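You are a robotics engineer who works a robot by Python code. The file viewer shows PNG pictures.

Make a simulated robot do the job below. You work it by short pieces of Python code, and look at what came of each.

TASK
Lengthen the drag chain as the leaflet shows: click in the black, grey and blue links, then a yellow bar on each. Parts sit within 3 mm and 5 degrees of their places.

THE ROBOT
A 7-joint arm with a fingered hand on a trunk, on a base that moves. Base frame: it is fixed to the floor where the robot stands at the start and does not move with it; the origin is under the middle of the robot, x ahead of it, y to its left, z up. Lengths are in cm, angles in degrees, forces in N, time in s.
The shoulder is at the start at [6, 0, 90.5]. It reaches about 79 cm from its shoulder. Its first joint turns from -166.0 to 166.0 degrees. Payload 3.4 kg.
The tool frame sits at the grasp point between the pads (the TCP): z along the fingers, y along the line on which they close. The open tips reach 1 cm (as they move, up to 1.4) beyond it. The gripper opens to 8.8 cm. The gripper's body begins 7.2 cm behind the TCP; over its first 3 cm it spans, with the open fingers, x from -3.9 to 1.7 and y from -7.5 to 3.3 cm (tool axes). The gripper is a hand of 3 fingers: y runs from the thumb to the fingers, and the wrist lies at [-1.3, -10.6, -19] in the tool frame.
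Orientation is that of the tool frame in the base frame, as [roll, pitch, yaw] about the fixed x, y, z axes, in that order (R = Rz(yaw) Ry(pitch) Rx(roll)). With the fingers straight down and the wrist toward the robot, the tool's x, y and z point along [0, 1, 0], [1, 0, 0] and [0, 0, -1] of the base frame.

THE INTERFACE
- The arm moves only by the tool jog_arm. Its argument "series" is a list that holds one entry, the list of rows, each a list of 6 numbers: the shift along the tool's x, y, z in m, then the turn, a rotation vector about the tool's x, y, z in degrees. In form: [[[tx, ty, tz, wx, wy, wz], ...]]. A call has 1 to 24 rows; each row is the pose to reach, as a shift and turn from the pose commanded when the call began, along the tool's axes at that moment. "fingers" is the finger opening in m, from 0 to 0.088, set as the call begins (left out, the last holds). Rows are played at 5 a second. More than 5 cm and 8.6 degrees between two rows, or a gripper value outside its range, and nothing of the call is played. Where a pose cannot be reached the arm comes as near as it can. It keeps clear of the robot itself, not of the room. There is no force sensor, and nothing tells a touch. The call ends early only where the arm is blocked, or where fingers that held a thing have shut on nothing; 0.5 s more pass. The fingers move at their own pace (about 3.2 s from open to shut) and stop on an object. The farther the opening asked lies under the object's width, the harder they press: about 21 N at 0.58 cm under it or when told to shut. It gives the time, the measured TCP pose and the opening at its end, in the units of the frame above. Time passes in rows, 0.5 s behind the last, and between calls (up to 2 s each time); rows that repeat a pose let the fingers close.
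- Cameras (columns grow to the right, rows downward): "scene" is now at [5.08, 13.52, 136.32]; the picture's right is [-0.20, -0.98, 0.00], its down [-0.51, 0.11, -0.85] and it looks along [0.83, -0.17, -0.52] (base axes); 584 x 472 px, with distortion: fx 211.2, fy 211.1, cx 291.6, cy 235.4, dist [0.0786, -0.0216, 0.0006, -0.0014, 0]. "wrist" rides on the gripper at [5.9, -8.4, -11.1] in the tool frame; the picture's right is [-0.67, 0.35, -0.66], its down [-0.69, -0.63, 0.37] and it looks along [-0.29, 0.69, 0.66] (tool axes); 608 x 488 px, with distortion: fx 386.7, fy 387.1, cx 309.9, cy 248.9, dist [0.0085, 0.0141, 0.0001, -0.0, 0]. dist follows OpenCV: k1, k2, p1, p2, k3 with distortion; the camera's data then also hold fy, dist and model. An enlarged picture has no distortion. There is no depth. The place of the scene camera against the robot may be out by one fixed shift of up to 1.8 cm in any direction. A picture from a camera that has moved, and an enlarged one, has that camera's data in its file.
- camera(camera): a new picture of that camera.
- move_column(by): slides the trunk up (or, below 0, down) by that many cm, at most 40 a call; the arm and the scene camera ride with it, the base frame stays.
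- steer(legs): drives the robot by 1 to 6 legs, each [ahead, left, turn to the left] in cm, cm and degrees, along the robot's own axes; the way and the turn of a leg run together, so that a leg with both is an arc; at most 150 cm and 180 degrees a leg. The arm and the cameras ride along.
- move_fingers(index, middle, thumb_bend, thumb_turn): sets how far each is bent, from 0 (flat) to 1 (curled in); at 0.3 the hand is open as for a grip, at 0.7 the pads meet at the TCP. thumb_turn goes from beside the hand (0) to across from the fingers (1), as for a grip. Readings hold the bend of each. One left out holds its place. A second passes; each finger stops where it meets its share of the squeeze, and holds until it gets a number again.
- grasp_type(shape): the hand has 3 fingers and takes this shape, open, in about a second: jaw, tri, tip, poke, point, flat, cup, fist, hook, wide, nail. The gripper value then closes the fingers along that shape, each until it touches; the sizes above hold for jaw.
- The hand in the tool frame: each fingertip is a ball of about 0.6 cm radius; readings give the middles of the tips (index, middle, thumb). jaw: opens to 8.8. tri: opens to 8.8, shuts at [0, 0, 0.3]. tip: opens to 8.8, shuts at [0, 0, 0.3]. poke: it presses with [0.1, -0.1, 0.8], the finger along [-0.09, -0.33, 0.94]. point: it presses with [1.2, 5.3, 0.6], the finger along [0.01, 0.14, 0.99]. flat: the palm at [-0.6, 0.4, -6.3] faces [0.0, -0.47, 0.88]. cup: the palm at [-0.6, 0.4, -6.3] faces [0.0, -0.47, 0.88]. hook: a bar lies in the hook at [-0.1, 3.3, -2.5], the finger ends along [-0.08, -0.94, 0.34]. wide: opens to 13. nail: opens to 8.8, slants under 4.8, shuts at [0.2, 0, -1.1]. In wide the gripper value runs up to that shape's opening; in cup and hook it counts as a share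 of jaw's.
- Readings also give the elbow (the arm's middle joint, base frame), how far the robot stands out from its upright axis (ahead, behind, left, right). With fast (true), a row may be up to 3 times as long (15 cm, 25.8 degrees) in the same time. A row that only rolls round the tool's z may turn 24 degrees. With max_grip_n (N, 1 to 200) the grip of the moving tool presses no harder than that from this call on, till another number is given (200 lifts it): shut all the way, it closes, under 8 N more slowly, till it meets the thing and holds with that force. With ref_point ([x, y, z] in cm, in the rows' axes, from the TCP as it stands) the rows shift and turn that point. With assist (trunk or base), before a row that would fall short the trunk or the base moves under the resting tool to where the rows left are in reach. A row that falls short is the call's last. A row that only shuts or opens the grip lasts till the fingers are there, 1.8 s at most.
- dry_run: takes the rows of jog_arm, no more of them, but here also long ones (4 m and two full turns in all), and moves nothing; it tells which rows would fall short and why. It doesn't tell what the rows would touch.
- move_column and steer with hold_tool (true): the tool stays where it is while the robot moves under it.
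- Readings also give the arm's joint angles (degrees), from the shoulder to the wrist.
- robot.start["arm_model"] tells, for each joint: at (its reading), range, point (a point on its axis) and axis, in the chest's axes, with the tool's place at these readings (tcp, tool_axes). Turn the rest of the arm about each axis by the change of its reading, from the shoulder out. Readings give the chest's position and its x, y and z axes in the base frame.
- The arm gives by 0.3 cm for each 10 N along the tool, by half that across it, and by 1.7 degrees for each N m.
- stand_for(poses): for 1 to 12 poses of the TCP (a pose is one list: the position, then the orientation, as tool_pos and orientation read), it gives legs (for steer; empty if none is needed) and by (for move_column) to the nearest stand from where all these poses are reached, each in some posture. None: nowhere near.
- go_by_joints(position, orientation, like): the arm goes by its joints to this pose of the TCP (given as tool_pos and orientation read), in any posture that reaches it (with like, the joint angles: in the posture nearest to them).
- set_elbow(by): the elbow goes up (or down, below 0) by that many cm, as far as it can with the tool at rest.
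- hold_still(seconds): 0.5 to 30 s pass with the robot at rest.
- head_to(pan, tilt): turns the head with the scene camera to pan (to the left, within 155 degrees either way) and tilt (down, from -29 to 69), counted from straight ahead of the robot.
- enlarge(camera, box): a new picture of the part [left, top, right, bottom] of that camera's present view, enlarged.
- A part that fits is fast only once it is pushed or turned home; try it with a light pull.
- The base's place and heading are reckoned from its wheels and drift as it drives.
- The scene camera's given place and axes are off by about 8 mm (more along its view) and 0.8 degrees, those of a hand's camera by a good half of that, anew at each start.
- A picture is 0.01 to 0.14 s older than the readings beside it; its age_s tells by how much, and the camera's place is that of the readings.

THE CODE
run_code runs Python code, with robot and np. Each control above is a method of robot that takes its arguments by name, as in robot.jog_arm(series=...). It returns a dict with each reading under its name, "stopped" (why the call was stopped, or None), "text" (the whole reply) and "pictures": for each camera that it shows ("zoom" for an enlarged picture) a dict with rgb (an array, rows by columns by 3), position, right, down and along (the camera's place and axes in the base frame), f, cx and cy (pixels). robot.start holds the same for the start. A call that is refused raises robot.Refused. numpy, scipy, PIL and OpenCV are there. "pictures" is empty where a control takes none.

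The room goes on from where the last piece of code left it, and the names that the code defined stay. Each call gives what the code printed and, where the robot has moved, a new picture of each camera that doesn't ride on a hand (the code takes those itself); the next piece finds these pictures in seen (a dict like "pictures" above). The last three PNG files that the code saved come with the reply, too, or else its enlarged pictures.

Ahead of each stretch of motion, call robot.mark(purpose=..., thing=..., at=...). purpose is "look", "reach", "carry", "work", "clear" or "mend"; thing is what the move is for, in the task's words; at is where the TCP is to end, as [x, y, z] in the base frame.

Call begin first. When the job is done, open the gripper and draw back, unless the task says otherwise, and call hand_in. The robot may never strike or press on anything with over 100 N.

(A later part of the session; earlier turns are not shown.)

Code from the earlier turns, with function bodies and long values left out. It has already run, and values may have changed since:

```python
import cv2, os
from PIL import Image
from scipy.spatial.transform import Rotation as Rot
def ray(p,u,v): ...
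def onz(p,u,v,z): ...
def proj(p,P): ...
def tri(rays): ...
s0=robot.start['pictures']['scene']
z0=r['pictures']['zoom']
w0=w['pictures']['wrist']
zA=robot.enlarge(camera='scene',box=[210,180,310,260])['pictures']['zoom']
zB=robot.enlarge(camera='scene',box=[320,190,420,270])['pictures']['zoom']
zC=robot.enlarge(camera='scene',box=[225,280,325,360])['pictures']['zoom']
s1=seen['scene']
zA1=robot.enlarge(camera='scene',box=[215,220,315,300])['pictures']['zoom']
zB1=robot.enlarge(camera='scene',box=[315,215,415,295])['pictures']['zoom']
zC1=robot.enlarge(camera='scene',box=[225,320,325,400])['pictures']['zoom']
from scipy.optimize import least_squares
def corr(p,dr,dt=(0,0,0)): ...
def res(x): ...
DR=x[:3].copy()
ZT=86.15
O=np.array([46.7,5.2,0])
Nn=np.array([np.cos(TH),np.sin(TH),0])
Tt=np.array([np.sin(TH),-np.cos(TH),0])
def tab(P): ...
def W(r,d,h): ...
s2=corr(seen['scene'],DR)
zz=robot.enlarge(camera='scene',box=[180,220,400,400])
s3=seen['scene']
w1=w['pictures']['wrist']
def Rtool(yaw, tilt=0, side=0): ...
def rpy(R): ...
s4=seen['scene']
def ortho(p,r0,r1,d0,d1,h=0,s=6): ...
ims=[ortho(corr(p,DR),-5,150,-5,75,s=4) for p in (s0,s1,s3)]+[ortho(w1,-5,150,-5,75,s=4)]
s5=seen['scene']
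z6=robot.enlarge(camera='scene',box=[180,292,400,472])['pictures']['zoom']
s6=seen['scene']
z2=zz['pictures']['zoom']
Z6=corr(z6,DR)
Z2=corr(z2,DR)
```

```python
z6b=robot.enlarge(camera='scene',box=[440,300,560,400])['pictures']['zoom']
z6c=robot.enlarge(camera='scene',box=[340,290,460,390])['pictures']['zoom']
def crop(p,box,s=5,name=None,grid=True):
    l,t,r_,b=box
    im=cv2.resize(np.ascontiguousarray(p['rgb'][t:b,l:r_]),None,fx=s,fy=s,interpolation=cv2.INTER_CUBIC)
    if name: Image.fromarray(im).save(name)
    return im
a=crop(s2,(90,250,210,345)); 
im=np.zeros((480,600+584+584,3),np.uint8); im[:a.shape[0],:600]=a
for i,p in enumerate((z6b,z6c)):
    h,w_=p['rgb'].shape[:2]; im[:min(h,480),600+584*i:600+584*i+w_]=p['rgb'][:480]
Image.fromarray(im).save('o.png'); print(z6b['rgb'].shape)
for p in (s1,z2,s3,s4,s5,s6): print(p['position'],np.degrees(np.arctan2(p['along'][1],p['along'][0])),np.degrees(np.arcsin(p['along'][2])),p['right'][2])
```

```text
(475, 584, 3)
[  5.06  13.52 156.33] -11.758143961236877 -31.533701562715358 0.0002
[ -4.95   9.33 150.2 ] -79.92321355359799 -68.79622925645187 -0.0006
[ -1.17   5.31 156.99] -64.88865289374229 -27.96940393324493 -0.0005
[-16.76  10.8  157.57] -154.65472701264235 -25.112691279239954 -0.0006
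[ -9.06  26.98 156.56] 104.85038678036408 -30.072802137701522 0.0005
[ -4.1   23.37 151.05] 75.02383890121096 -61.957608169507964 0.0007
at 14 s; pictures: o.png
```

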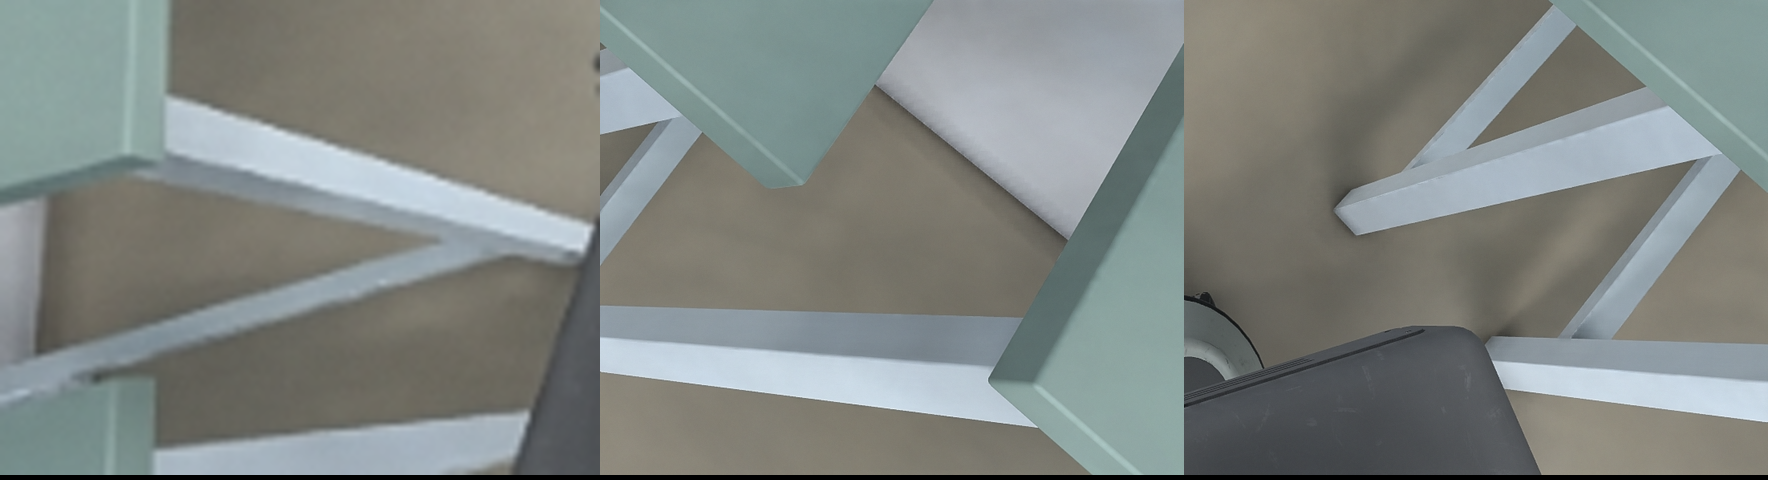

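```python
tracks=dict(
 corner=[(zC,(386,177)),(zC1,(389,190)),(s2,(115.0,281.0)),(z6b,(433,383))],
 cornerb=[(zC,(387,211)),(zC1,(390,217)),(s2,(122.4,282.2)),(z6b,(388,381))],
 c2=[(zC,(168,309)),(zC1,(203,322)),(s2,(111.6,325.2)),(z6b,(200,184))],
 leafback=[(zA,(358,311)),(zA1,(341,272))],leafL=[(zA,(510,414)),(zA1,(478,392)),(s3,(68,389)),(s2,(38,238))],
 BL=[(zA,(2,254)),(zA1,(15,203))],leafR=[(zB,(240,187)),(zB1,(235,227)),(s3,(151,291)),(s2,(50,138))],
 post=[(zA,(74,234)),(zA1,(79,183))],blue=[(zB,(236,63)),(zB1,(237,78))],
 leg=[(s0,(252,459)),(z6c,(172,235))],
 b3=[(z2,(353,367)),(z6,(273,349))],b4=[(z2,(261,381)),(z6,(360,282))],pc=[(z2,(35,354)),(z6,(578,185))],pb=[(z2,(385,426)),(z6,(225,282))],
 oc=[(s5,(335,255)),(s6,(221,113))])
ont=['corner','leafback','leafL','BL','leafR','post','blue']
def cc(p,x): 
    q=corr(p,x[:3],x[3:6]); q['position']=q['position']+x[6:9]; return q
names=list(tracks)
R0=Rot.from_euler('xyz',robot.start['orientation'],degrees=True).as_matrix(); P0=np.array(robot.start['tool_pos'])
tips0=[P0+R0@np.array(t) for t in robot.start['fingertips']]
print(proj(zB,tips0),proj(z0,tips0))
X0=np.array([tri([ray(p,*uv) for p,uv in tracks[n]])[0] for n in names])
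def res(v):
    x=v[:10];X=v[10:].reshape(-1,3);out=[]
    for n,P in zip(names,X):
        for p,uv in tracks[n]:
            out+=list((proj(cc(p,x),P)[0]-np.array(uv))/(0.8 if p['f']<300 else 1.5))
        if n in ont: out.append((P[2]-x[9])/0.1)
        if n=='leg': out.append(P[2]/0.1)
    return np.r_[out,x[:3]/0.6,x[3:6]/0.6,x[6:9]/0.9]
sol=least_squares(res,np.r_[np.zeros(9),86,X0.ravel()],loss='soft_l1',f_scale=2); v=sol.x
print(v[:10],sol.cost)
for n,P in zip(names,v[10:].reshape(-1,3)): print(n,P,[ (proj(cc(p,v),P)[0]-np.array(uv)).round(1) for p,uv in tracks[n]])
```

```text
[[323.46 299.76]
 [351.26 296.78]
 [487.73 447.99]] [[419.71 206.34]
 [430.46 205.19]
 [483.25 263.68]]
[ 1.32 -0.44 -0.36 -1.1   0.88  2.37  0.   -0.   -0.78 83.73] 67.03097945999323
corner [49.09  5.86 83.71] [array([ 1.6, -0.7]), array([-2.2,  0.8]), array([0.2, 0.7]), array([0.4, 0.2])]
cornerb [49.23  5.74 80.89] [array([2.2, 0.8]), array([-1.8, -0.4]), array([-0.1,  0.8]), array([ 0.4, -0.1])]
c2 [44.31 16.84 82.88] [array([ 3.7, -1. ]), array([-1.1,  1.2]), array([1.1, 0.8]), array([ 0.7, -2.4])]
leafback [95.18  6.36 83.73] [array([ 0.9, -0.1]), array([-1. ,  0.1])]
leafL [78.07 -2.54 83.73] [array([1.9, 1.7]), array([ 0.4, -0.3]), array([-3.2, -0.9]), array([-0.3,  1.1])]
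BL [111.67  36.04  83.72] [array([ 1.1, -1.4]), array([-1.2,  1.2])]
leafR [ 97.97 -40.58  83.75] [array([0.1, 0.5]), array([ 0.1, -1.5]), array([-1.6, -1.8]), array([2.3, 1.4])]
post [114.23  30.12  83.73] [array([0.6, 0.3]), array([-0.7, -0.3])]
blue [126.12 -54.3   83.74] [array([-0.2,  0.9]), array([ 0.2, -0.7])]
leg [45.57 21.67  0.01] [array([ 5.4, -4.2]), array([-4.7, -0.9])]
b3 [-9.14 14.72 96.78] [array([1., 0.]), array([ 0.8, -0.2])]
b4 [-2.3  16.88 97.22] [array([-0.2, -0. ]), array([-0.2,  0.1])]
pc [15.7  18.42 96.56] [array([-3.4, -0.6]), array([-3.1,  1.1])]
pb [-12.41  18.86  92.6 ] [array([-2.7, -0.1]), array([-2.3,  0.4])]
oc [-13.29 139.38  81.2 ] [array([ 0.3, -0.2]), array([-0.2,  0.2])]
at 14 s; pictures: none, as the robot has not moved
```

```python
R1=Rot.from_euler('xyz',[180,0,89.9],degrees=True).as_matrix(); P1=np.array([38.91,-15.77,128.06])
tips1=[P1+R1@np.array(t) for t in robot.start['fingertips']]
known=[(zB,(377,307),tips0[0]),(zB,(412,305),tips0[1]),(z0,(511,268),tips0[2]),(zB1,(407,161),tips1[0]),(zB1,(441,159),tips1[1])]
im=np.zeros((480,1800,3),np.uint8)
for i,(p,b) in enumerate([(s3,(45,360,105,408)),(s2,(10,215,70,263)),(s0,(225,424,285,472))]):
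    im[:,600*i:600*i+600]=crop(p,b,10)
Image.fromarray(im).save('o.png')
def cc2(p,x):
    q=cc(p,x); s=p['f']/211.2
    q['f']=p['f']*(1+x[10]/100); q['fy']=p.get('fy',p['f'])*(1+x[10]/100); q['cx']=p['cx']+x[11]*s; q['cy']=p['cy']+x[12]*s; return q
def res(v):
    x=v[:13];X=v[13:].reshape(-1,3);out=[]
    for n,P in zip(names,X):
        for p,uv in tracks[n]:
            out+=list((proj(cc2(p,x),P)[0]-np.array(uv))/(0.8 if p['f']<300 else 1.5))
        if n in ont: out.append((P[2]-x[9])/0.1)
        if n=='leg': out.append(P[2]/0.1)
    for p,uv,P in known: out+=list((proj(cc2(p,x),P)[0]-np.array(uv))/3)
    return np.r_[out,x[:3]/0.6,x[3:6]/0.6,x[6:9]/0.9,x[10]/3,x[11:13]/3]
sol=least_squares(res,np.r_[np.zeros(9),86,0,0,0,X0.ravel()],loss='soft_l1',f_scale=2); v=sol.x
print(v[:13],sol.cost)
for n,P in zip(names,v[13:].reshape(-1,3)): print(n,P,[ (proj(cc2(p,v),P)[0]-np.array(uv)).round(1) for p,uv in tracks[n]])
for p,uv,P in known: print(proj(cc2(p,v),P)[0]-np.array(uv))
```

```text
[ 1.15 -0.64 -0.28 -1.12  0.52 -0.03  0.07 -0.17 -0.42 83.2   4.04 -1.3  -0.44] 52.417411511558335
corner [49.99  5.41 83.21] [array([ 1.9, -0.4]), array([-1.9, -0.2]), array([0.4, 0.3]), array([-0.3, -0.1])]
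cornerb [50.06  5.34 80.43] [array([1.9, 1.4]), array([-2. , -0.3]), array([-0.3,  0.6]), array([ 0.8, -0.1])]
c2 [44.91 16.64 82.59] [array([ 4.1, -0.9]), array([-2.1,  1.1]), array([2.1, 0.4]), array([ 0.8, -2. ])]
leafback [96.51  5.69 83.2 ] [array([ 1.1, -0.2]), array([-1.2,  0.1])]
leafL [79.35 -3.1  83.22] [array([1.3, 2.3]), array([ 0.1, -0.1]), array([-1.9, -2.1]), array([-0.4,  0.9])]
BL [112.94  35.18  83.19] [array([ 1.6, -1.6]), array([-1.8,  1.4])]
leafR [ 99.06 -40.97  83.2 ] [array([0.5, 0.3]), array([ 1.3, -0.6]), array([-4.3, -0.5]), array([0.1, 2. ])]
post [115.44  29.23  83.2 ] [array([1., 0.]), array([-1.1,  0. ])]
blue [126.56 -54.03  83.2 ] [array([-0.4, -0.4]), array([0.4, 0.3])]
leg [45.66 22.49  0.01] [array([ 2.7, -1.1]), array([-1.9, -1. ])]
b3 [-9.   14.51 99.26] [array([1.3, 0. ]), array([ 1.1, -0.3])]
b4 [-2.32 16.64 99.59] [array([-0.2, -0. ]), array([-0.2,  0.1])]
pc [15.36 18.18 98.6 ] [array([-3.3, -0.5]), array([-2.9,  1.1])]
pb [-12.22  18.59  94.7 ] [array([-2.7, -0. ]), array([-2.3,  0.5])]
oc [-14.21 163.2   65.74] [array([ 0.4, -0.2]), array([-0.3,  0.3])]
[ 3.05 -0.18]
[-2.82 -0.99]
[0.3  0.48]
[2.23 0.85]
[-2.58  0.05]
at 14 s; pictures: o.png
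```

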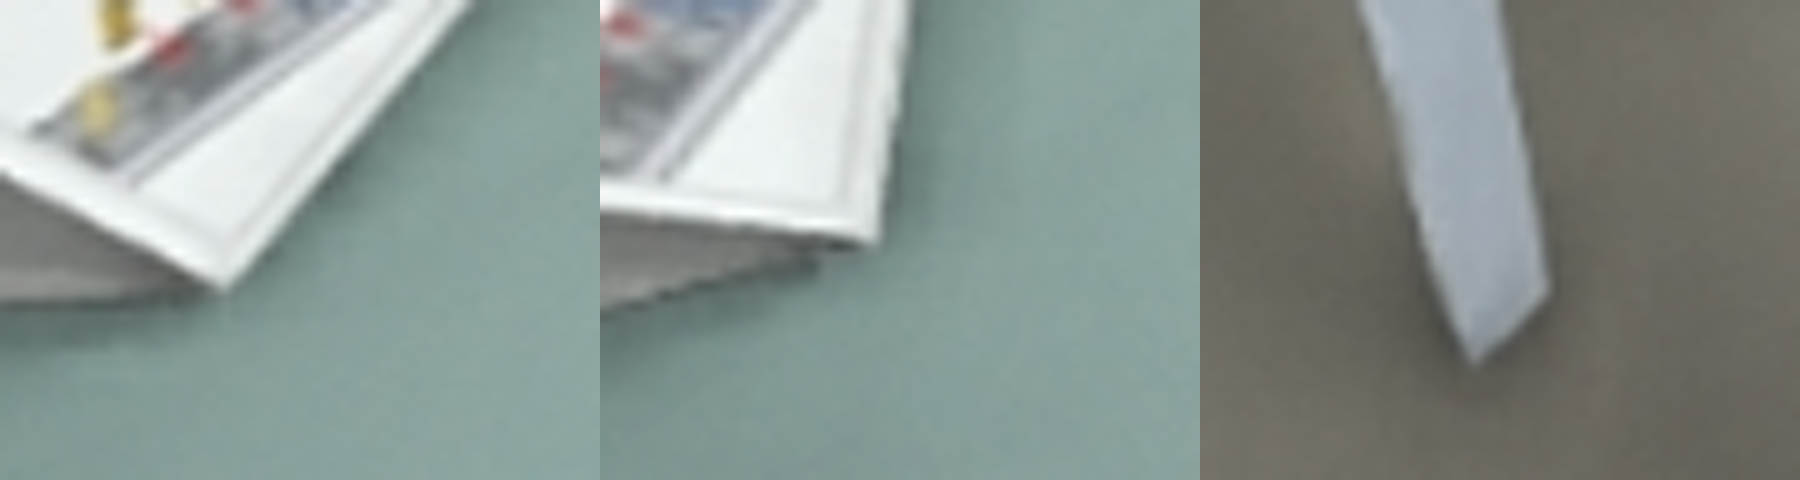

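```python
a=crop(w0,(190,0,390,240),4); b=crop(w1,(130,50,330,290),4)
Image.fromarray(np.hstack([a,b])).save('o.png')
zw=robot.enlarge(camera='wrist',box=[290,190,410,290])['pictures']['zoom']
print(proj(zw,tips1), proj(w1,tips1))
print(os.listdir('.'))
```

```text
[[ 189.4   251.53]
 [ 276.1   343.14]
 [-272.47 1307.01]] [[326.65 241.66]
 [344.46 260.5 ]
 [231.51 459.67]]
['now.json', '.link', '.new', '.mark', 'w.png', '.shown', 'printed.txt', 'pics', 'o.png']
at 14 s; pictures: o.png
```

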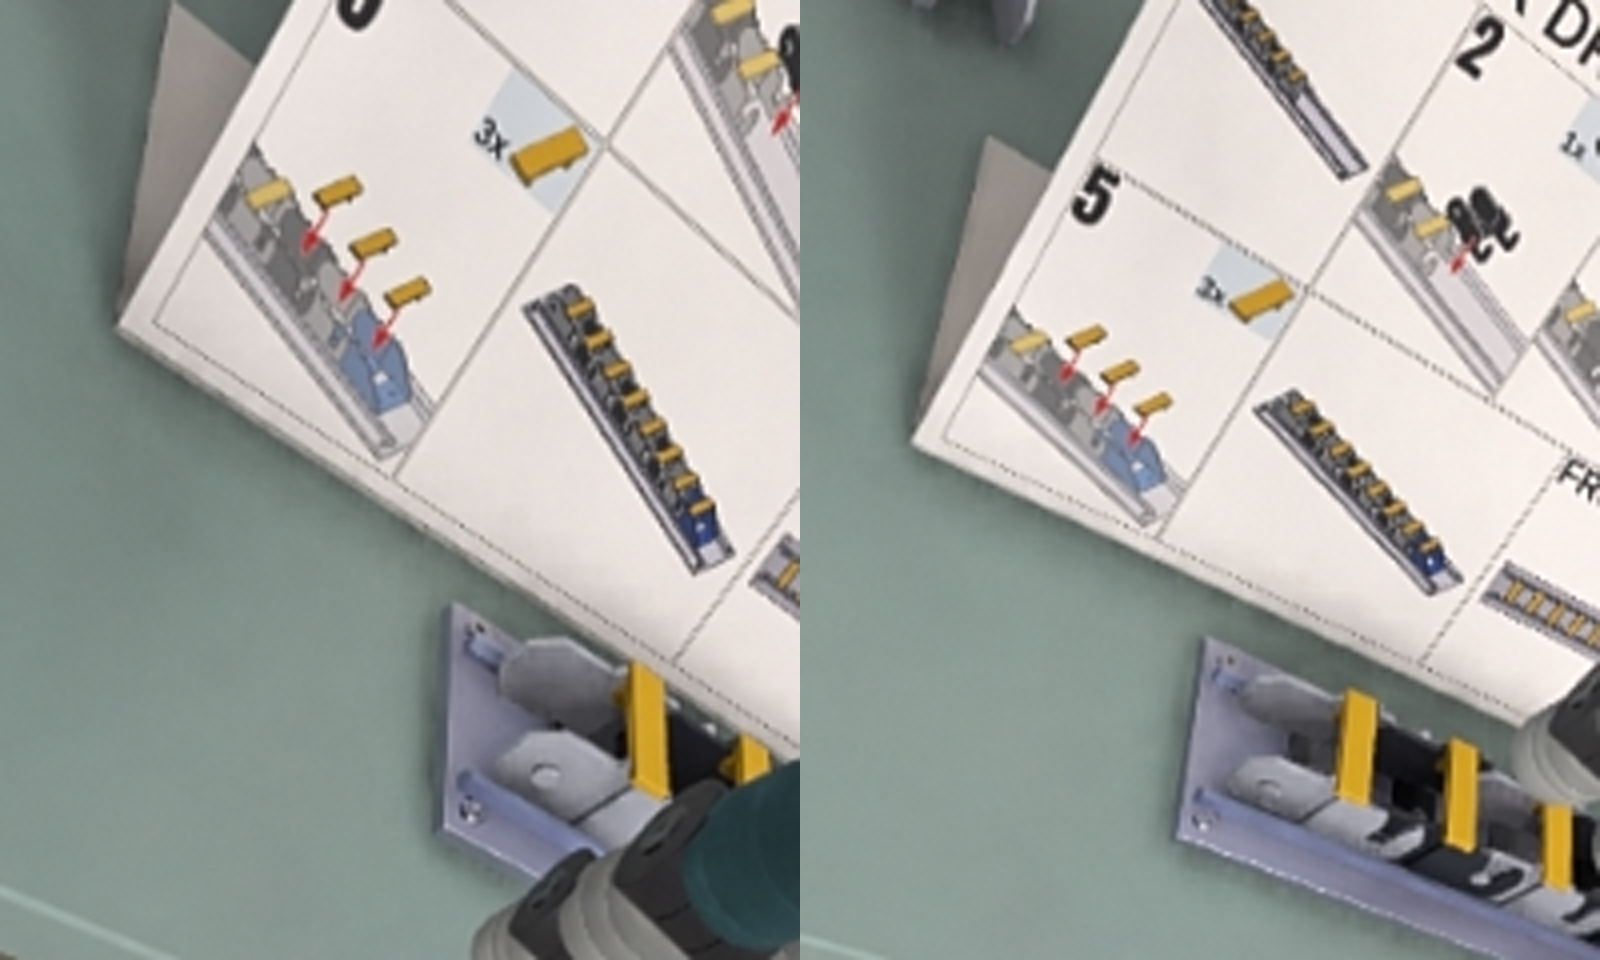

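```python
def cp(o,s,u,v): return (o[0]+(u+.5)/s-.5,o[1]+(v+.5)/s-.5)
a0=lambda u,v:(w0,cp((190,0),4,u,v)); a1=lambda u,v:(w1,cp((130,50),4,u,v))
for p in (w0,w1,zw): p['cam']='w'
tracks['leafL']=[(zA,(508,411)),(zA1,(477,389)),(s3,cp((45,360),10,224,293)),(s2,cp((10,215),10,277,245)),a0(117,327),a1(111,442)]
tracks['leafR']=[(zB,(240,185)),(zB1,(235,225))]
tracks['leafback']+=[a1(188,135)]
tracks['plateBL']=[(zB,(44,304)),(zB1,(53,365)),a0(452,603),a1(403,636)]
tracks['plateFL']=[(zB,(154,367)),(zB1,(152,437)),a0(445,832),a1(377,839)]
tracks['pin']=[(zB,(160,315)),(zB1,(154,384)),a0(546,776),a1(471,796)]
tracks['screwFL']=[(zB,(154,352)),(zB1,(151,420)),a0(469,809),a1(402,821)]
tracks['leafTR']=[(z0,(352,31)),(w0,(530,63)),(w1,(425.5,131))]
tracks['leafTL']=[(z0,(190,65)),(zA1,(356,27))]
tracks['leg']=[(s0,cp((225,424),10,274,366)),(z6c,(172,235))]
tracks.pop('oc',None)
ont=['corner','leafback','BL','post']
known2=known+[(w1,(319.5,239.5),tips1[0]),(w1,(340,260.5),tips1[1])]
names=list(tracks)
X0=np.array([tri([ray(p,*uv) for p,uv in tracks[n]])[0] for n in names])
def cc3(p,x):
    if p.get('cam')=='w':
        q=corr(p,x[14:17],x[17:20]); k=x[20]
    else:
        q=cc(p,x); k=x[10]; s=p['f']/211.2;q['cx']=p['cx']+x[11]*s; q['cy']=p['cy']+x[12]*s
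        Rz=Rot.from_euler('z',x[13],degrees=True).as_matrix()
        for a in ('right','down','along'): q[a]=Rz@q[a]
    q['f']=p['f']*(1+k/100); q['fy']=p.get('fy',p['f'])*(1+k/100); return q
for sf in (0.05,0.7,3):
    def res(v):
        x=v[:21];X=v[21:].reshape(-1,3);out=[];C={}
        def g(p):
            if id(p) not in C: C[id(p)]=cc3(p,x)
            return C[id(p)]
        for n,P in zip(names,X):
            for p,uv in tracks[n]:
                out+=list((proj(g(p),P)[0]-np.array(uv))/(0.7 if p['f']<500 else 2))
            if n in ont: out.append((P[2]-x[9])/0.2)
            if n=='leg': out.append(P[2]/0.1)
        for p,uv,P in known2: out+=list((proj(g(p),P)[0]-np.array(uv))/(4 if p['f']>500 else 2))
        return np.r_[out,x[:3]/0.5,x[3:6]/0.6,x[6:9]/0.8,x[10]/sf,x[11:13]/sf/2,x[13]/0.2,x[14:17]/0.3,x[17:20]/0.3,x[20]/sf]
    sol=least_squares(res,np.r_[np.zeros(9),86,np.zeros(11),X0.ravel()],loss='soft_l1',f_scale=2); v=sol.x
    print(sf,v[:21],sol.cost)
    for n,P in zip(names,v[21:].reshape(-1,3)):
        if sf==0.7 or n in('b3','b4','pc','corner'): print('  ',n,P,[ tuple((proj(cc3(p,v),P)[0]-np.array(uv)).round(1).tolist()) for p,uv in tracks[n]])
    print([tuple((proj(cc3(p,v),P)[0]-np.array(uv)).round(1).tolist()) for p,uv,P in known2])
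    if sf==0.7: CAL=v[:21].copy()
```

```text
0.05 [ 1.47 -0.51 -0.37 -1.04  0.97  2.2  -0.9   0.34  0.31 84.83  0.01  0.   -0.01  0.05  0.12  0.85 -0.09  0.03  0.04  0.51  0.01] 73.20006561663382
   corner [48.27  6.24 84.77] [(1.3, -1.1), (-2.3, 0.6), (0.6, 0.7), (0.6, 0.4)]
   b3 [-10.02  15.06  98.19] [(0.7, 0.0), (0.6, -0.2)]
   b4 [-3.22 17.22 98.64] [(-0.4, -0.1), (-0.4, 0.1)]
   pc [14.7  18.77 97.97] [(-3.4, -0.7), (-3.1, 1.2)]
[(2.0, -0.3), (-4.6, -1.0), (-0.2, -1.2), (1.2, 0.6), (-4.4, 0.0), (1.2, 1.8), (-1.0, 0.2)]
0.7 [ 1.42 -0.58 -0.33 -1.04  0.52  0.64 -0.58  0.25 -0.   83.9   2.72 -0.49 -1.48  0.01  0.16  0.62 -0.07  0.12  0.06  0.31  2.82] 64.12054666277115
   corner [49.1   5.96 83.89] [(1.6, -0.8), (-2.0, -0.1), (0.5, 0.5), (0.1, 0.2)]
   cornerb [49.29  5.85 80.96] [(2.0, 1.2), (-1.8, -0.7), (0.0, 0.7), (0.7, 0.0)]
   c2 [44.09 17.11 83.26] [(3.6, -1.5), (-2.0, 1.0), (1.7, 0.7), (1.2, -2.3)]
   leafback [95.42  6.48 83.93] [(0.1, -0.8), (-1.9, -0.7), (-0.1, 0.6)]
   leafL [77.75 -2.25 84.58] [(2.4, 1.6), (0.3, 1.2), (-2.7, -0.9), (-0.3, 0.3), (0.1, 0.1), (-0.1, 0.0)]
   BL [111.76  36.    83.87] [(1.5, -1.4), (-1.7, 1.3)]
   leafR [ 97.4  -39.87  84.49] [(-0.3, -0.1), (0.4, 0.1)]
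   post [114.24  30.06  83.91] [(0.9, 0.2), (-1.0, -0.1)]
   blue [125.37 -53.35  84.04] [(-0.4, -0.1), (0.4, 0.1)]
   leg [44.66 22.87  0.01] [(3.1, -0.9), (-6.0, -2.5)]
   b3 [-9.69 14.93 98.7 ] [(0.8, 0.0), (0.7, -0.2)]
   b4 [-2.92 17.08 99.09] [(-0.5, -0.1), (-0.4, 0.1)]
   pc [14.94 18.63 98.26] [(-3.4, -0.7), (-3.1, 1.3)]
   pb [-12.96  19.05  94.23] [(-2.9, -0.1), (-2.5, 0.5)]
   plateBL [ 81.75 -16.56  84.55] [(1.3, 0.9), (0.7, -0.7), (-0.8, -0.5), (0.7, 0.1)]
   plateFL [ 72.27 -21.25  84.6 ] [(2.6, 2.2), (0.3, 0.6), (-0.3, -0.8), (0.5, -0.2)]
   pin [ 75.93 -22.78  86.57] [(-0.4, -0.4), (1.7, -0.8), (-0.1, 0.6), (-0.4, -0.9)]
   screwFL [ 73.31 -21.45  85.24] [(0.4, 0.8), (-0.5, 1.5), (0.4, -0.2), (0.1, -0.1)]
   leafTR [108.79 -32.55 111.26] [(-0.7, -0.2), (-0.1, -0.5), (0.3, 1.9)]
   leafTL [ 89.83   4.87 111.19] [(0.3, -0.0), (-1.2, 0.0)]
[(2.5, -0.7), (-3.9, -1.5), (-0.8, -0.6), (1.6, 0.3), (-3.7, -0.5), (1.0, 1.6), (-0.9, 0.3)]
3 [ 1.18 -0.67 -0.21 -1.12  0.03 -0.68 -0.17  0.03 -0.33 82.88  5.26 -1.65 -2.52  0.03  0.06  0.41  0.    0.21  0.05  0.05  6.08] 47.533421406380796
   corner [50.    5.55 82.92] [(1.9, 0.0), (-1.7, -1.1), (0.3, 0.1), (-0.5, -0.2)]
   b3 [-9.27 14.68 99.12] [(1.0, 0.0), (0.8, -0.2)]
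   b4 [-2.54 16.83 99.44] [(-0.5, -0.0), (-0.5, 0.2)]
   pc [15.26 18.38 98.46] [(-3.5, -0.6), (-3.1, 1.3)]
[(3.0, -1.3), (-3.0, -2.2), (-0.7, 0.3), (2.2, -0.3), (-2.7, -1.2), (0.5, 1.1), (-0.9, 0.2)]
at 14 s; pictures: none, as the robot has not moved
```

```python
e1=robot.enlarge(camera='scene',box=[340,335,415,395])['pictures']['zoom']
e2=robot.enlarge(camera='scene',box=[295,350,370,410])['pictures']['zoom']
e3=robot.enlarge(camera='scene',box=[235,365,310,425])['pictures']['zoom']
def gam(im,g=0.55): return (255*(im/255.)**g).astype(np.uint8)
Image.fromarray(gam(np.hstack([e['rgb'] for e in (e3,e2,e1)]))).save('o.png')
```

```text
at 14 s; pictures: o.png
```

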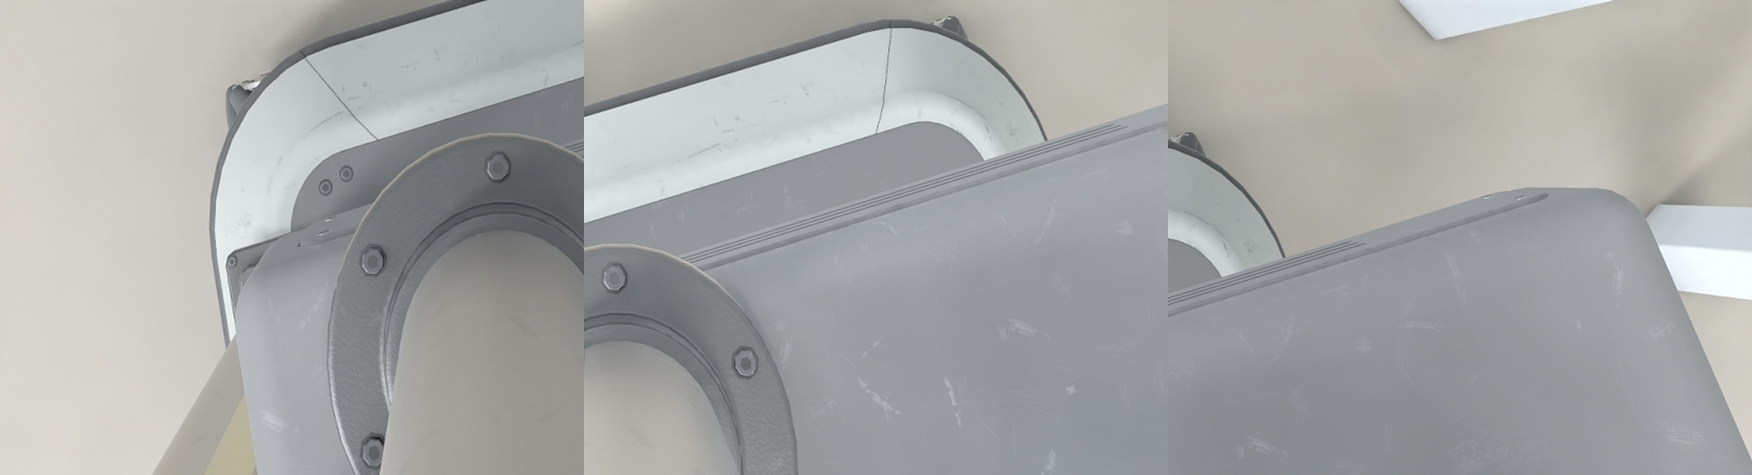

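```python
O=np.array([48.5,6.0,0]); ZT=84.8
def leg_to(cur,tx,ty,th):
    x,y,h=cur; d=Rot.from_euler('z',-h,degrees=True).apply([tx-x,ty-y,0])[:2]; a=np.radians(th-h)
    if abs(a)>1e-4:
        V=np.array([[np.sin(a),-(1-np.cos(a))],[1-np.cos(a),np.sin(a)]])/a; d=np.linalg.solve(V,d)
    return [float(d[0]),float(d[1]),float(th-h)]
T=W(37,-30,0); lg=leg_to([0.12,-0.07,-0.1],T[0],T[1],25.0); print(lg)
robot.mark(purpose='reach',thing='black link',at=[float(v) for v in W(53,9,43.3)])
robot.head_to(pan=-15,tilt=52)
st=robot.steer(legs=[lg]); print(st['text'])
```

```text
[27.527108986515948, -47.51660832266754, 25.1]
time: 18.8
tool_pos: [78.94, -38.32, 128.22]
orientation: [179.9, 0.1, 114.7]
finger_gap: 8.77
shape: jaw
bend: [0.3, 0.3, 0.3, 0.97]
fingertips: [[0.48, 4.87, 0.2], [-0.91, 5.02, 0.33], [0.02, -5.11, 0.08]]
joint angles: [20.7, -10.6, -13.7, 86.9, 18.4, 72.7, -35.4]
elbow: [41.04, -38.62, 136.99]
trunk travel left (down, up): [-57.8, 1.2]
robot x, y, heading: [37.1, -40.32, 24.8]
stands out: [45.3, 28.0, 26.7, 26.7]
chest position: [36.97, -40.35, 110.34]
chest axes: [[0.9082, 0.4185, 0.0008], [-0.4185, 0.9082, -0.0006], [-0.001, 0.0002, 1.0]]
head pan, tilt: [-15.0, 51.9]
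at 19 s; pictures: scene
```

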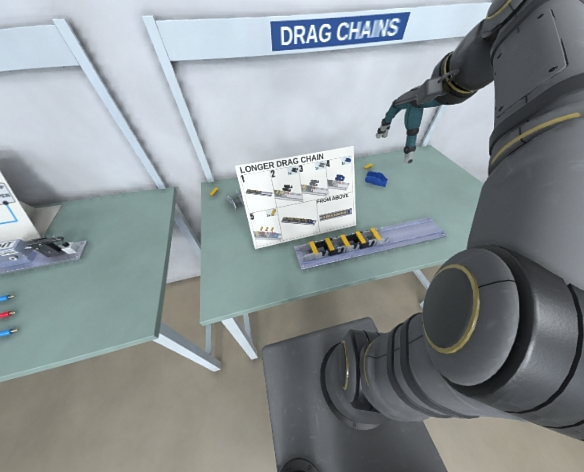

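```python
s7=seen['scene']
def zoom(cam,box):
    p=robot.enlarge(camera=cam,box=[int(round(b)) for b in box])['pictures']['zoom']; p['cam']=cam[0]; return p
def sheet(ps,name='o.png',cols=3,g=None):
    ims=[p['rgb'] if isinstance(p,dict) else p for p in ps]; Wd=620 if max(i.shape[1] for i in ims)>600 else 600
    rows=(len(ims)+cols-1)//cols; out=np.zeros((500*rows,Wd*min(cols,len(ims)),3),np.uint8)
    for k,i in enumerate(ims):
        i=i[:500,:Wd]; out[500*(k//cols):500*(k//cols)+i.shape[0],Wd*(k%cols):Wd*(k%cols)+i.shape[1]]=i
    Image.fromarray(gam(out,g) if g else out).save(name)
q7=[zoom('scene',b) for b in ([285,215,365,280],[345,205,415,262],[385,190,465,255],[340,135,420,200],[190,150,270,215],[185,240,305,338])]
sheet(q7)
```

```text
at 19 s; pictures: o.png
```

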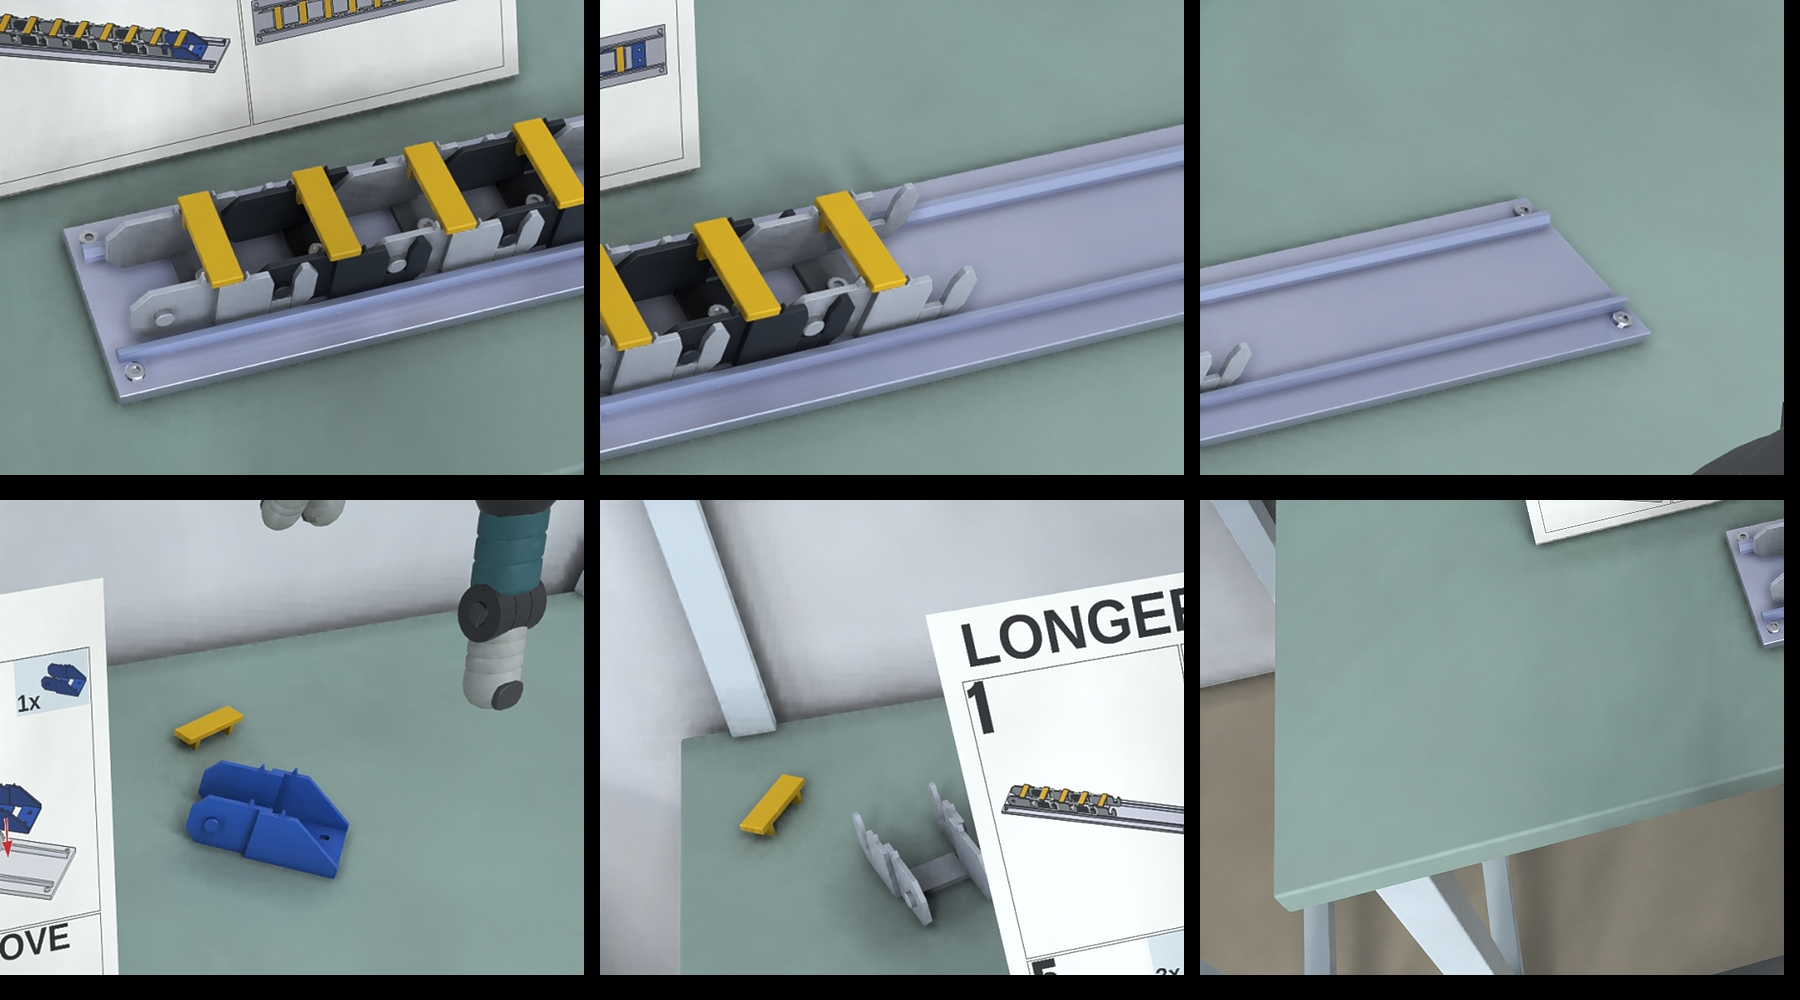

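```python
def frame(r):
    return np.array(r['tool_pos'],float),Rot.from_euler('xyz',r['orientation'],degrees=True).as_matrix()
def tips(r):
    P,R=frame(r); return [P+R@np.array(t) for t in r['fingertips']]
def fproj(p,P):
    P=np.atleast_2d(P)-p['position']; z=P@p['along']; x=P@p['right']/z; y=P@p['down']/z
    if p.get('dist') is not None:
        k1,k2,p1,p2,k3=p['dist']; r2=x*x+y*y; f=1+k1*r2+k2*r2*r2
        x,y=x*f+2*p1*x*y+p2*(r2+2*x*x),y*f+p1*(r2+2*y*y)+2*p2*x*y
    return np.stack([p['f']*x+p['cx'],p.get('fy',p['f'])*y+p['cy']],1)
proj=fproj
w7=robot.camera(camera='wrist')['pictures']['wrist']; w7['cam']='w'
h7=zoom('scene',[360,105,440,170]); b7=zoom('scene',[300,310,460,440]); l7=zoom('scene',[190,310,270,375])
for p in q7+[s7,w7,h7,b7,l7]: p['stand']=1
sheet([w7,h7,b7,l7],cols=2)
print(proj(cc3(h7,CAL),tips(st)))
```

```text
[[145.82 217.  ]
 [184.17 213.02]
 [352.4  392.85]]
at 19 s; pictures: o.png
```

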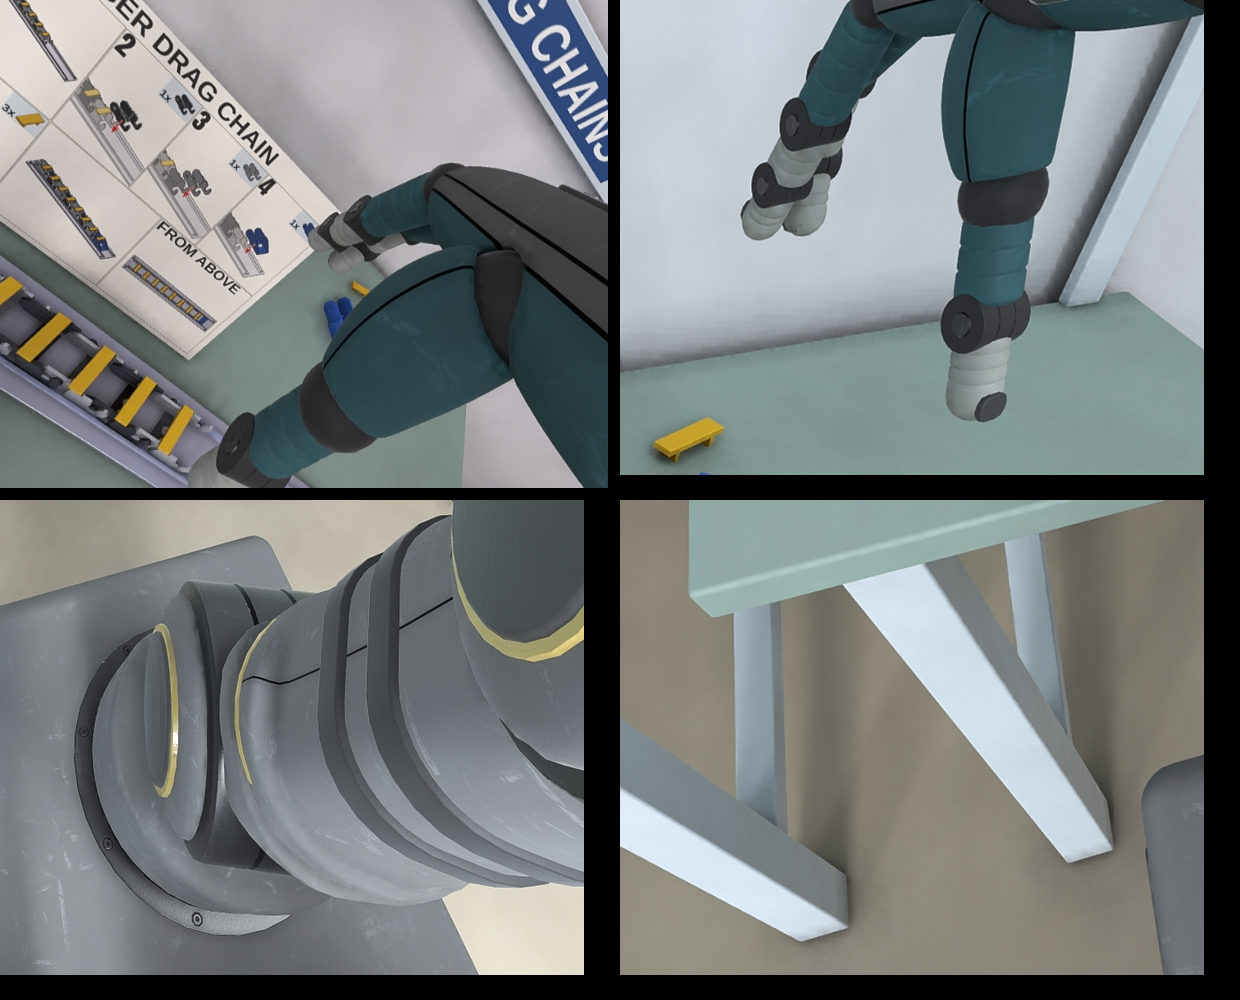

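```python
T2={k:list(v) for k,v in tracks.items() if k not in('pb','pc','leg')}
T2['c2']=T2['c2'][:3]
T2['plateBL']+=[(q7[0],(65,229))];T2['plateFL']+=[(q7[0],(120,399))];T2['pin']+=[(q7[0],(165,318))];T2['screwFL']+=[(q7[0],(135,371))]
T2['screwBL']=[(zB,(67,301)),(zB1,(73,363)),(q7[0],(89,237))]
T2['screwBR']=[(zB,(474,115)),(q7[2],(323,208))];T2['screwFR']=[(zB1,(532,180)),(q7[2],(422,318))]
T2['leafR']+=[(q7[0],(518,74)),(w7,(189,360))];T2['leafTR']+=[(q7[3],(103,78))];T2['leafTL']+=[(q7[4],(326,115))]
T2['BL']+=[(q7[4],(82,240))];T2['post']+=[(q7[4],(176,230))]
T2['corner']+=[(l7,(71,96))];T2['cornerb']+=[(l7,(92,117))];T2['leafL']+=[(q7[5],(336,43))]
T2['leg']=[(z6c,(172,235)),(l7,(228,427))]
T2['leg2']=[(s0,(293,419.5)),(s1,(293,437.5)),(l7,(447,363))]
K2=known2+[(h7,(141,221),tips(st)[0]),(h7,(184,216),tips(st)[1]),(h7,(354,393),tips(st)[2])]
def vkey(p): return (p.get('cam','s'),)+tuple(np.round(p['position'],0))
def ccam(p,x,stand=None,noise=None):
    if p.get('cam')=='w': q=corr(p,x[10:13],x[13:16])
    else:
        q=corr(p,x[0:3],x[3:6]); q['position']=q['position']+x[6:9]
    def rot(Rm,c,t):
        for a in ('right','down','along'): q[a]=Rm@q[a]
        q['position']=c+Rm@(q['position']-c)+t
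    if noise is not None: rot(Rot.from_rotvec(np.radians(noise[:3])).as_matrix(),q['position'],noise[3:])
    if stand is not None: rot(Rot.from_euler('z',stand[2],degrees=True).as_matrix(),np.array([37.1,-40.3,0]),np.array([stand[0],stand[1],0]))
    return q
names=list(T2); views=sorted({vkey(p) for n in names for p,uv in T2[n]}); nv=len(views); print(views)
X0=np.array([tri([ray(cc3(p,CAL),*uv) for p,uv in T2[n]])[0] for n in names])
def getc(p,v):
    k=views.index(vkey(p)); return ccam(p,v,v[16:19] if p.get('stand') else None,v[19+6*k:25+6*k])
def res(v):
    X=v[19+6*nv:].reshape(-1,3);out=[];C={}
    def g(p):
        if id(p) not in C: C[id(p)]=getc(p,v)
        return C[id(p)]
    for n,P in zip(names,X):
        for p,uv in T2[n]: out+=list((proj(g(p),P)[0]-np.array(uv))/(0.7 if p['f']<500 else 1.5))
        if n in ont: out.append((P[2]-v[9])/0.2)
        if n[:3]=='leg': out.append(P[2]/0.1)
    for p,uv,P in K2:
        k=views.index(vkey(p))
        out+=list((proj(ccam(p,v,None,None if p.get('cam')=='w' else v[19+6*k:25+6*k]),P)[0]-np.array(uv))/(4 if p['f']>500 else 2))
    N=v[19:19+6*nv].reshape(-1,6)
    return np.r_[out,v[:3]/0.8,v[3:6]/0.9,v[6:9]/0.8,v[10:13]/0.45,v[13:16]/0.45,v[16:19]/[1,1,1],(N[:,:3]/0.08).ravel(),(N[:,3:]/0.06).ravel()]
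sol=least_squares(res,np.r_[np.zeros(9),85,np.zeros(9+6*nv),X0.ravel()],loss='soft_l1',f_scale=2.5); v=sol.x
print(v[:19],sol.cost); print(v[19:19+6*nv].reshape(-1,6))
sd=np.sqrt(np.diag(np.linalg.inv(sol.jac.T@sol.jac))); print('sd',sd[:19])
LM={}
for n,P in zip(names,v[19+6*nv:].reshape(-1,3)):
    LM[n]=P; print('  ',n,P,[ tuple((proj(getc(p,v),P)[0]-np.array(uv)).round(1).tolist()) for p,uv in T2[n]])
print([tuple((proj(ccam(p,v),P)[0]-np.array(uv)).round(1).tolist()) for p,uv,P in K2])
```

```text
[('s', np.float64(-5.0), np.float64(9.0), np.float64(150.0)), ('s', np.float64(-4.0), np.float64(23.0), np.float64(151.0)), ('s', np.float64(-1.0), np.float64(5.0), np.float64(157.0)), ('s', np.float64(5.0), np.float64(14.0), np.float64(136.0)), ('s', np.float64(5.0), np.float64(14.0), np.float64(156.0)), ('s', np.float64(34.0), np.float64(-27.0), np.float64(153.0)), ('w', np.float64(31.0), np.float64(-10.0), np.float64(119.0)), ('w', np.float64(31.0), np.float64(-10.0), np.float64(139.0)), ('w', np.float64(69.0), np.float64(-37.0), np.float64(139.0))]
[ 1.01 -0.44 -0.07 -0.82  0.5   2.35 -0.55  0.46  0.26 84.62 -0.05  0.55  0.29  0.14  0.01  0.95 -0.78  0.83  0.53] 41.304710346863274
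[[ 0.07  0.03  0.07  0.01  0.04 -0.02]
 [ 0.01  0.06  0.03 -0.04  0.02 -0.01]
 [ 0.02 -0.05  0.03  0.01  0.01  0.01]
 [-0.04  0.01 -0.02 -0.   -0.04 -0.01]
 [ 0.   -0.02 -0.05  0.    0.   -0.  ]
 [-0.01 -0.06 -0.04  0.01 -0.02  0.03]
 [ 0.   -0.02  0.06 -0.    0.02  0.01]
 [-0.03  0.03 -0.08  0.01 -0.02 -0.02]
 [ 0.04 -0.01  0.02  0.    0.02  0.  ]]
sd [0.12 0.11 0.12 0.11 0.21 0.22 0.23 0.2  0.31 0.28 0.17 0.17 0.18 0.09 0.1  0.3  0.19 0.21 0.12]
   corner [48.49  6.09 84.71] [(0.7, -0.4), (-0.2, -0.4), (0.4, 0.3), (-0.4, -0.3), (0.1, -0.0)]
   cornerb [48.43  6.04 82.16] [(1.2, 0.7), (0.0, -1.0), (0.0, 0.6), (0.1, -0.7), (-0.1, 0.2)]
   c2 [43.66 17.21 84.1 ] [(0.5, -1.0), (-0.6, 0.1), (1.1, 0.7)]
   leafback [94.5   6.56 84.7 ] [(-0.8, -0.7), (-0.9, -0.4), (-0.1, 1.2)]
   leafL [76.87 -2.09 85.37] [(1.1, 0.9), (0.6, 0.7), (-0.6, -0.3), (-0.5, 0.2), (-0.1, -0.0), (-0.0, 0.0), (0.0, -0.8)]
   BL [111.62  36.21  84.46] [(0.5, -1.7), (-0.3, 0.5), (-0.4, 0.4)]
   leafR [ 95.95 -39.73  85.33] [(-0.2, 0.1), (0.4, 0.4), (0.8, -0.0), (-0.2, -0.5)]
   post [113.73  30.19  84.61] [(0.1, 0.4), (0.4, 0.0), (-0.3, -0.4)]
   blue [123.78 -53.44  84.96] [(-0.3, -0.1), (0.4, 0.1)]
   b3 [-9.75 15.21 97.93] [(-0.4, -0.0), (-0.4, 0.1)]
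   b4 [-2.89 17.35 98.33] [(-1.6, -0.2), (-1.4, 0.4)]
   plateBL [ 80.56 -16.34  85.42] [(0.6, 0.6), (0.7, -0.6), (-0.7, -0.1), (0.6, 0.2), (-0.6, -0.6)]
   plateFL [ 70.88 -20.82  85.73] [(2.2, 1.0), (0.1, 0.5), (-0.2, -0.9), (-0.1, -0.3), (0.5, -0.4)]
   pin [ 74.57 -22.39  87.58] [(-1.2, -1.2), (1.3, -0.5), (0.0, 0.6), (-1.0, -1.0), (0.7, 0.6)]
   screwFL [ 72.37 -21.25  85.95] [(-0.4, 0.4), (-0.8, 0.9), (0.8, 0.4), (0.5, -0.2), (-0.7, 0.2)]
   leafTR [108.52 -32.73 111.82] [(-1.9, -0.6), (0.1, -0.4), (0.4, 1.0), (0.6, 1.0)]
   leafTL [ 90.03   4.69 111.46] [(0.0, 0.0), (-0.3, -0.6), (0.1, 0.3)]
   screwBL [ 79.87 -17.75  85.95] [(-0.3, 0.3), (0.6, -0.3), (-0.1, -0.1)]
   screwBR [104.56 -68.57  85.72] [(0.3, 0.3), (-0.1, -0.2)]
   screwFR [ 97.18 -72.3   85.43] [(-0.2, -0.2), (0.1, 0.2)]
   leg [45.53 21.13 -0.02] [(0.6, 1.0), (-0.8, -0.1)]
   leg2 [53.31  4.67  0.02] [(-0.5, 0.6), (-0.3, 0.1), (0.8, -0.3)]
[(3.3, 1.7), (-3.2, 0.7), (1.3, 0.9), (2.5, 2.7), (-2.9, 1.7), (1.2, 1.2), (-0.4, -0.0), (5.3, -6.3), (0.7, -5.3), (4.4, -3.1)]
at 19 s; pictures: none, as the robot has not moved
```

```python
CAL=v[:19].copy(); ZT=84.65
def C(p): return ccam(p,CAL)
def chest(r):
    return np.array(r['chest position'],float),np.array(r['chest axes'],float).T
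c7,A7=chest(st); c1=np.array([-0.11,-0.01,110.48])
for z in (93,95,97,99):
    a=[np.linalg.norm((A7.T@(onz(C(b7),*q,z)-c7))[:2]-[6.05,0]) for q in [(128,650),(84,231+0),(107,343),(197,418)][1:]+[(128,150)]]
    b=[np.linalg.norm((onz(C(z6),*q,z)-c1)[:2]-[6.05,0]) for q in [(490,427),(562,410)]]
    c=[np.linalg.norm((onz(C(z2),*q,z)-c1)[:2]-[6.05,0]) for q in [(216,235),(285,147)]]
    print(z,np.array(a),np.array(b),np.array(c))
print('front edge',[(A7.T@(onz(C(b7),*q,95.5)-c7))[:2] for q in [(2,105),(245,37),(290,85),(470,450)]])
print('left edge',[(A7.T@(onz(C(l7),*q,95.5)-c7))[:2] for q in [(523,300),(543,470),(580,256)]])
E=C(e1); print(E['position'])
for n,q in dict(up=(356,198),low=(318,196),sil1=(360,188),sil2=(432,188),edge=(0,289),groove=(0,315)).items():
    o,d=ray(E,*q); print(n,(d[:2]/-d[2]).round(4).tolist())
E=C(e3)
for n,q in dict(up=(322,233),low=(329,219)).items():
    o,d=ray(E,*q); print(n,(d[:2]/-d[2]).round(4).tolist())
```

```text
93 [6.98 7.22 7.4  6.96] [6.39 6.66] [7.76 7.3 ]
95 [7.17 7.47 7.44 6.81] [7.13 7.  ] [7.93 7.33]
97 [7.36 7.73 7.51 6.69] [7.86 7.43] [8.11 7.4 ]
99 [7.56 7.98 7.61 6.62] [8.6  7.92] [8.3  7.49]
front edge [array([16.85,  9.33]), array([16.81, -7.72]), array([13.26, -9.13]), array([-5.07, -9.22])]
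left edge [array([16.07, 18.77]), array([11.44, 18.96]), array([16.86, 16.79])]
[ -5.27  24.68 149.  ]
up [0.3543, -0.1027]
low [0.336, -0.097]
sil1 [0.3584, -0.0991]
sil2 [0.394, -0.1084]
edge [0.1643, -0.094]
groove [0.1604, -0.1044]
up [-0.0903, -0.1005]
low [-0.0858, -0.0959]
at 19 s; pictures: none, as the robot has not moved
```

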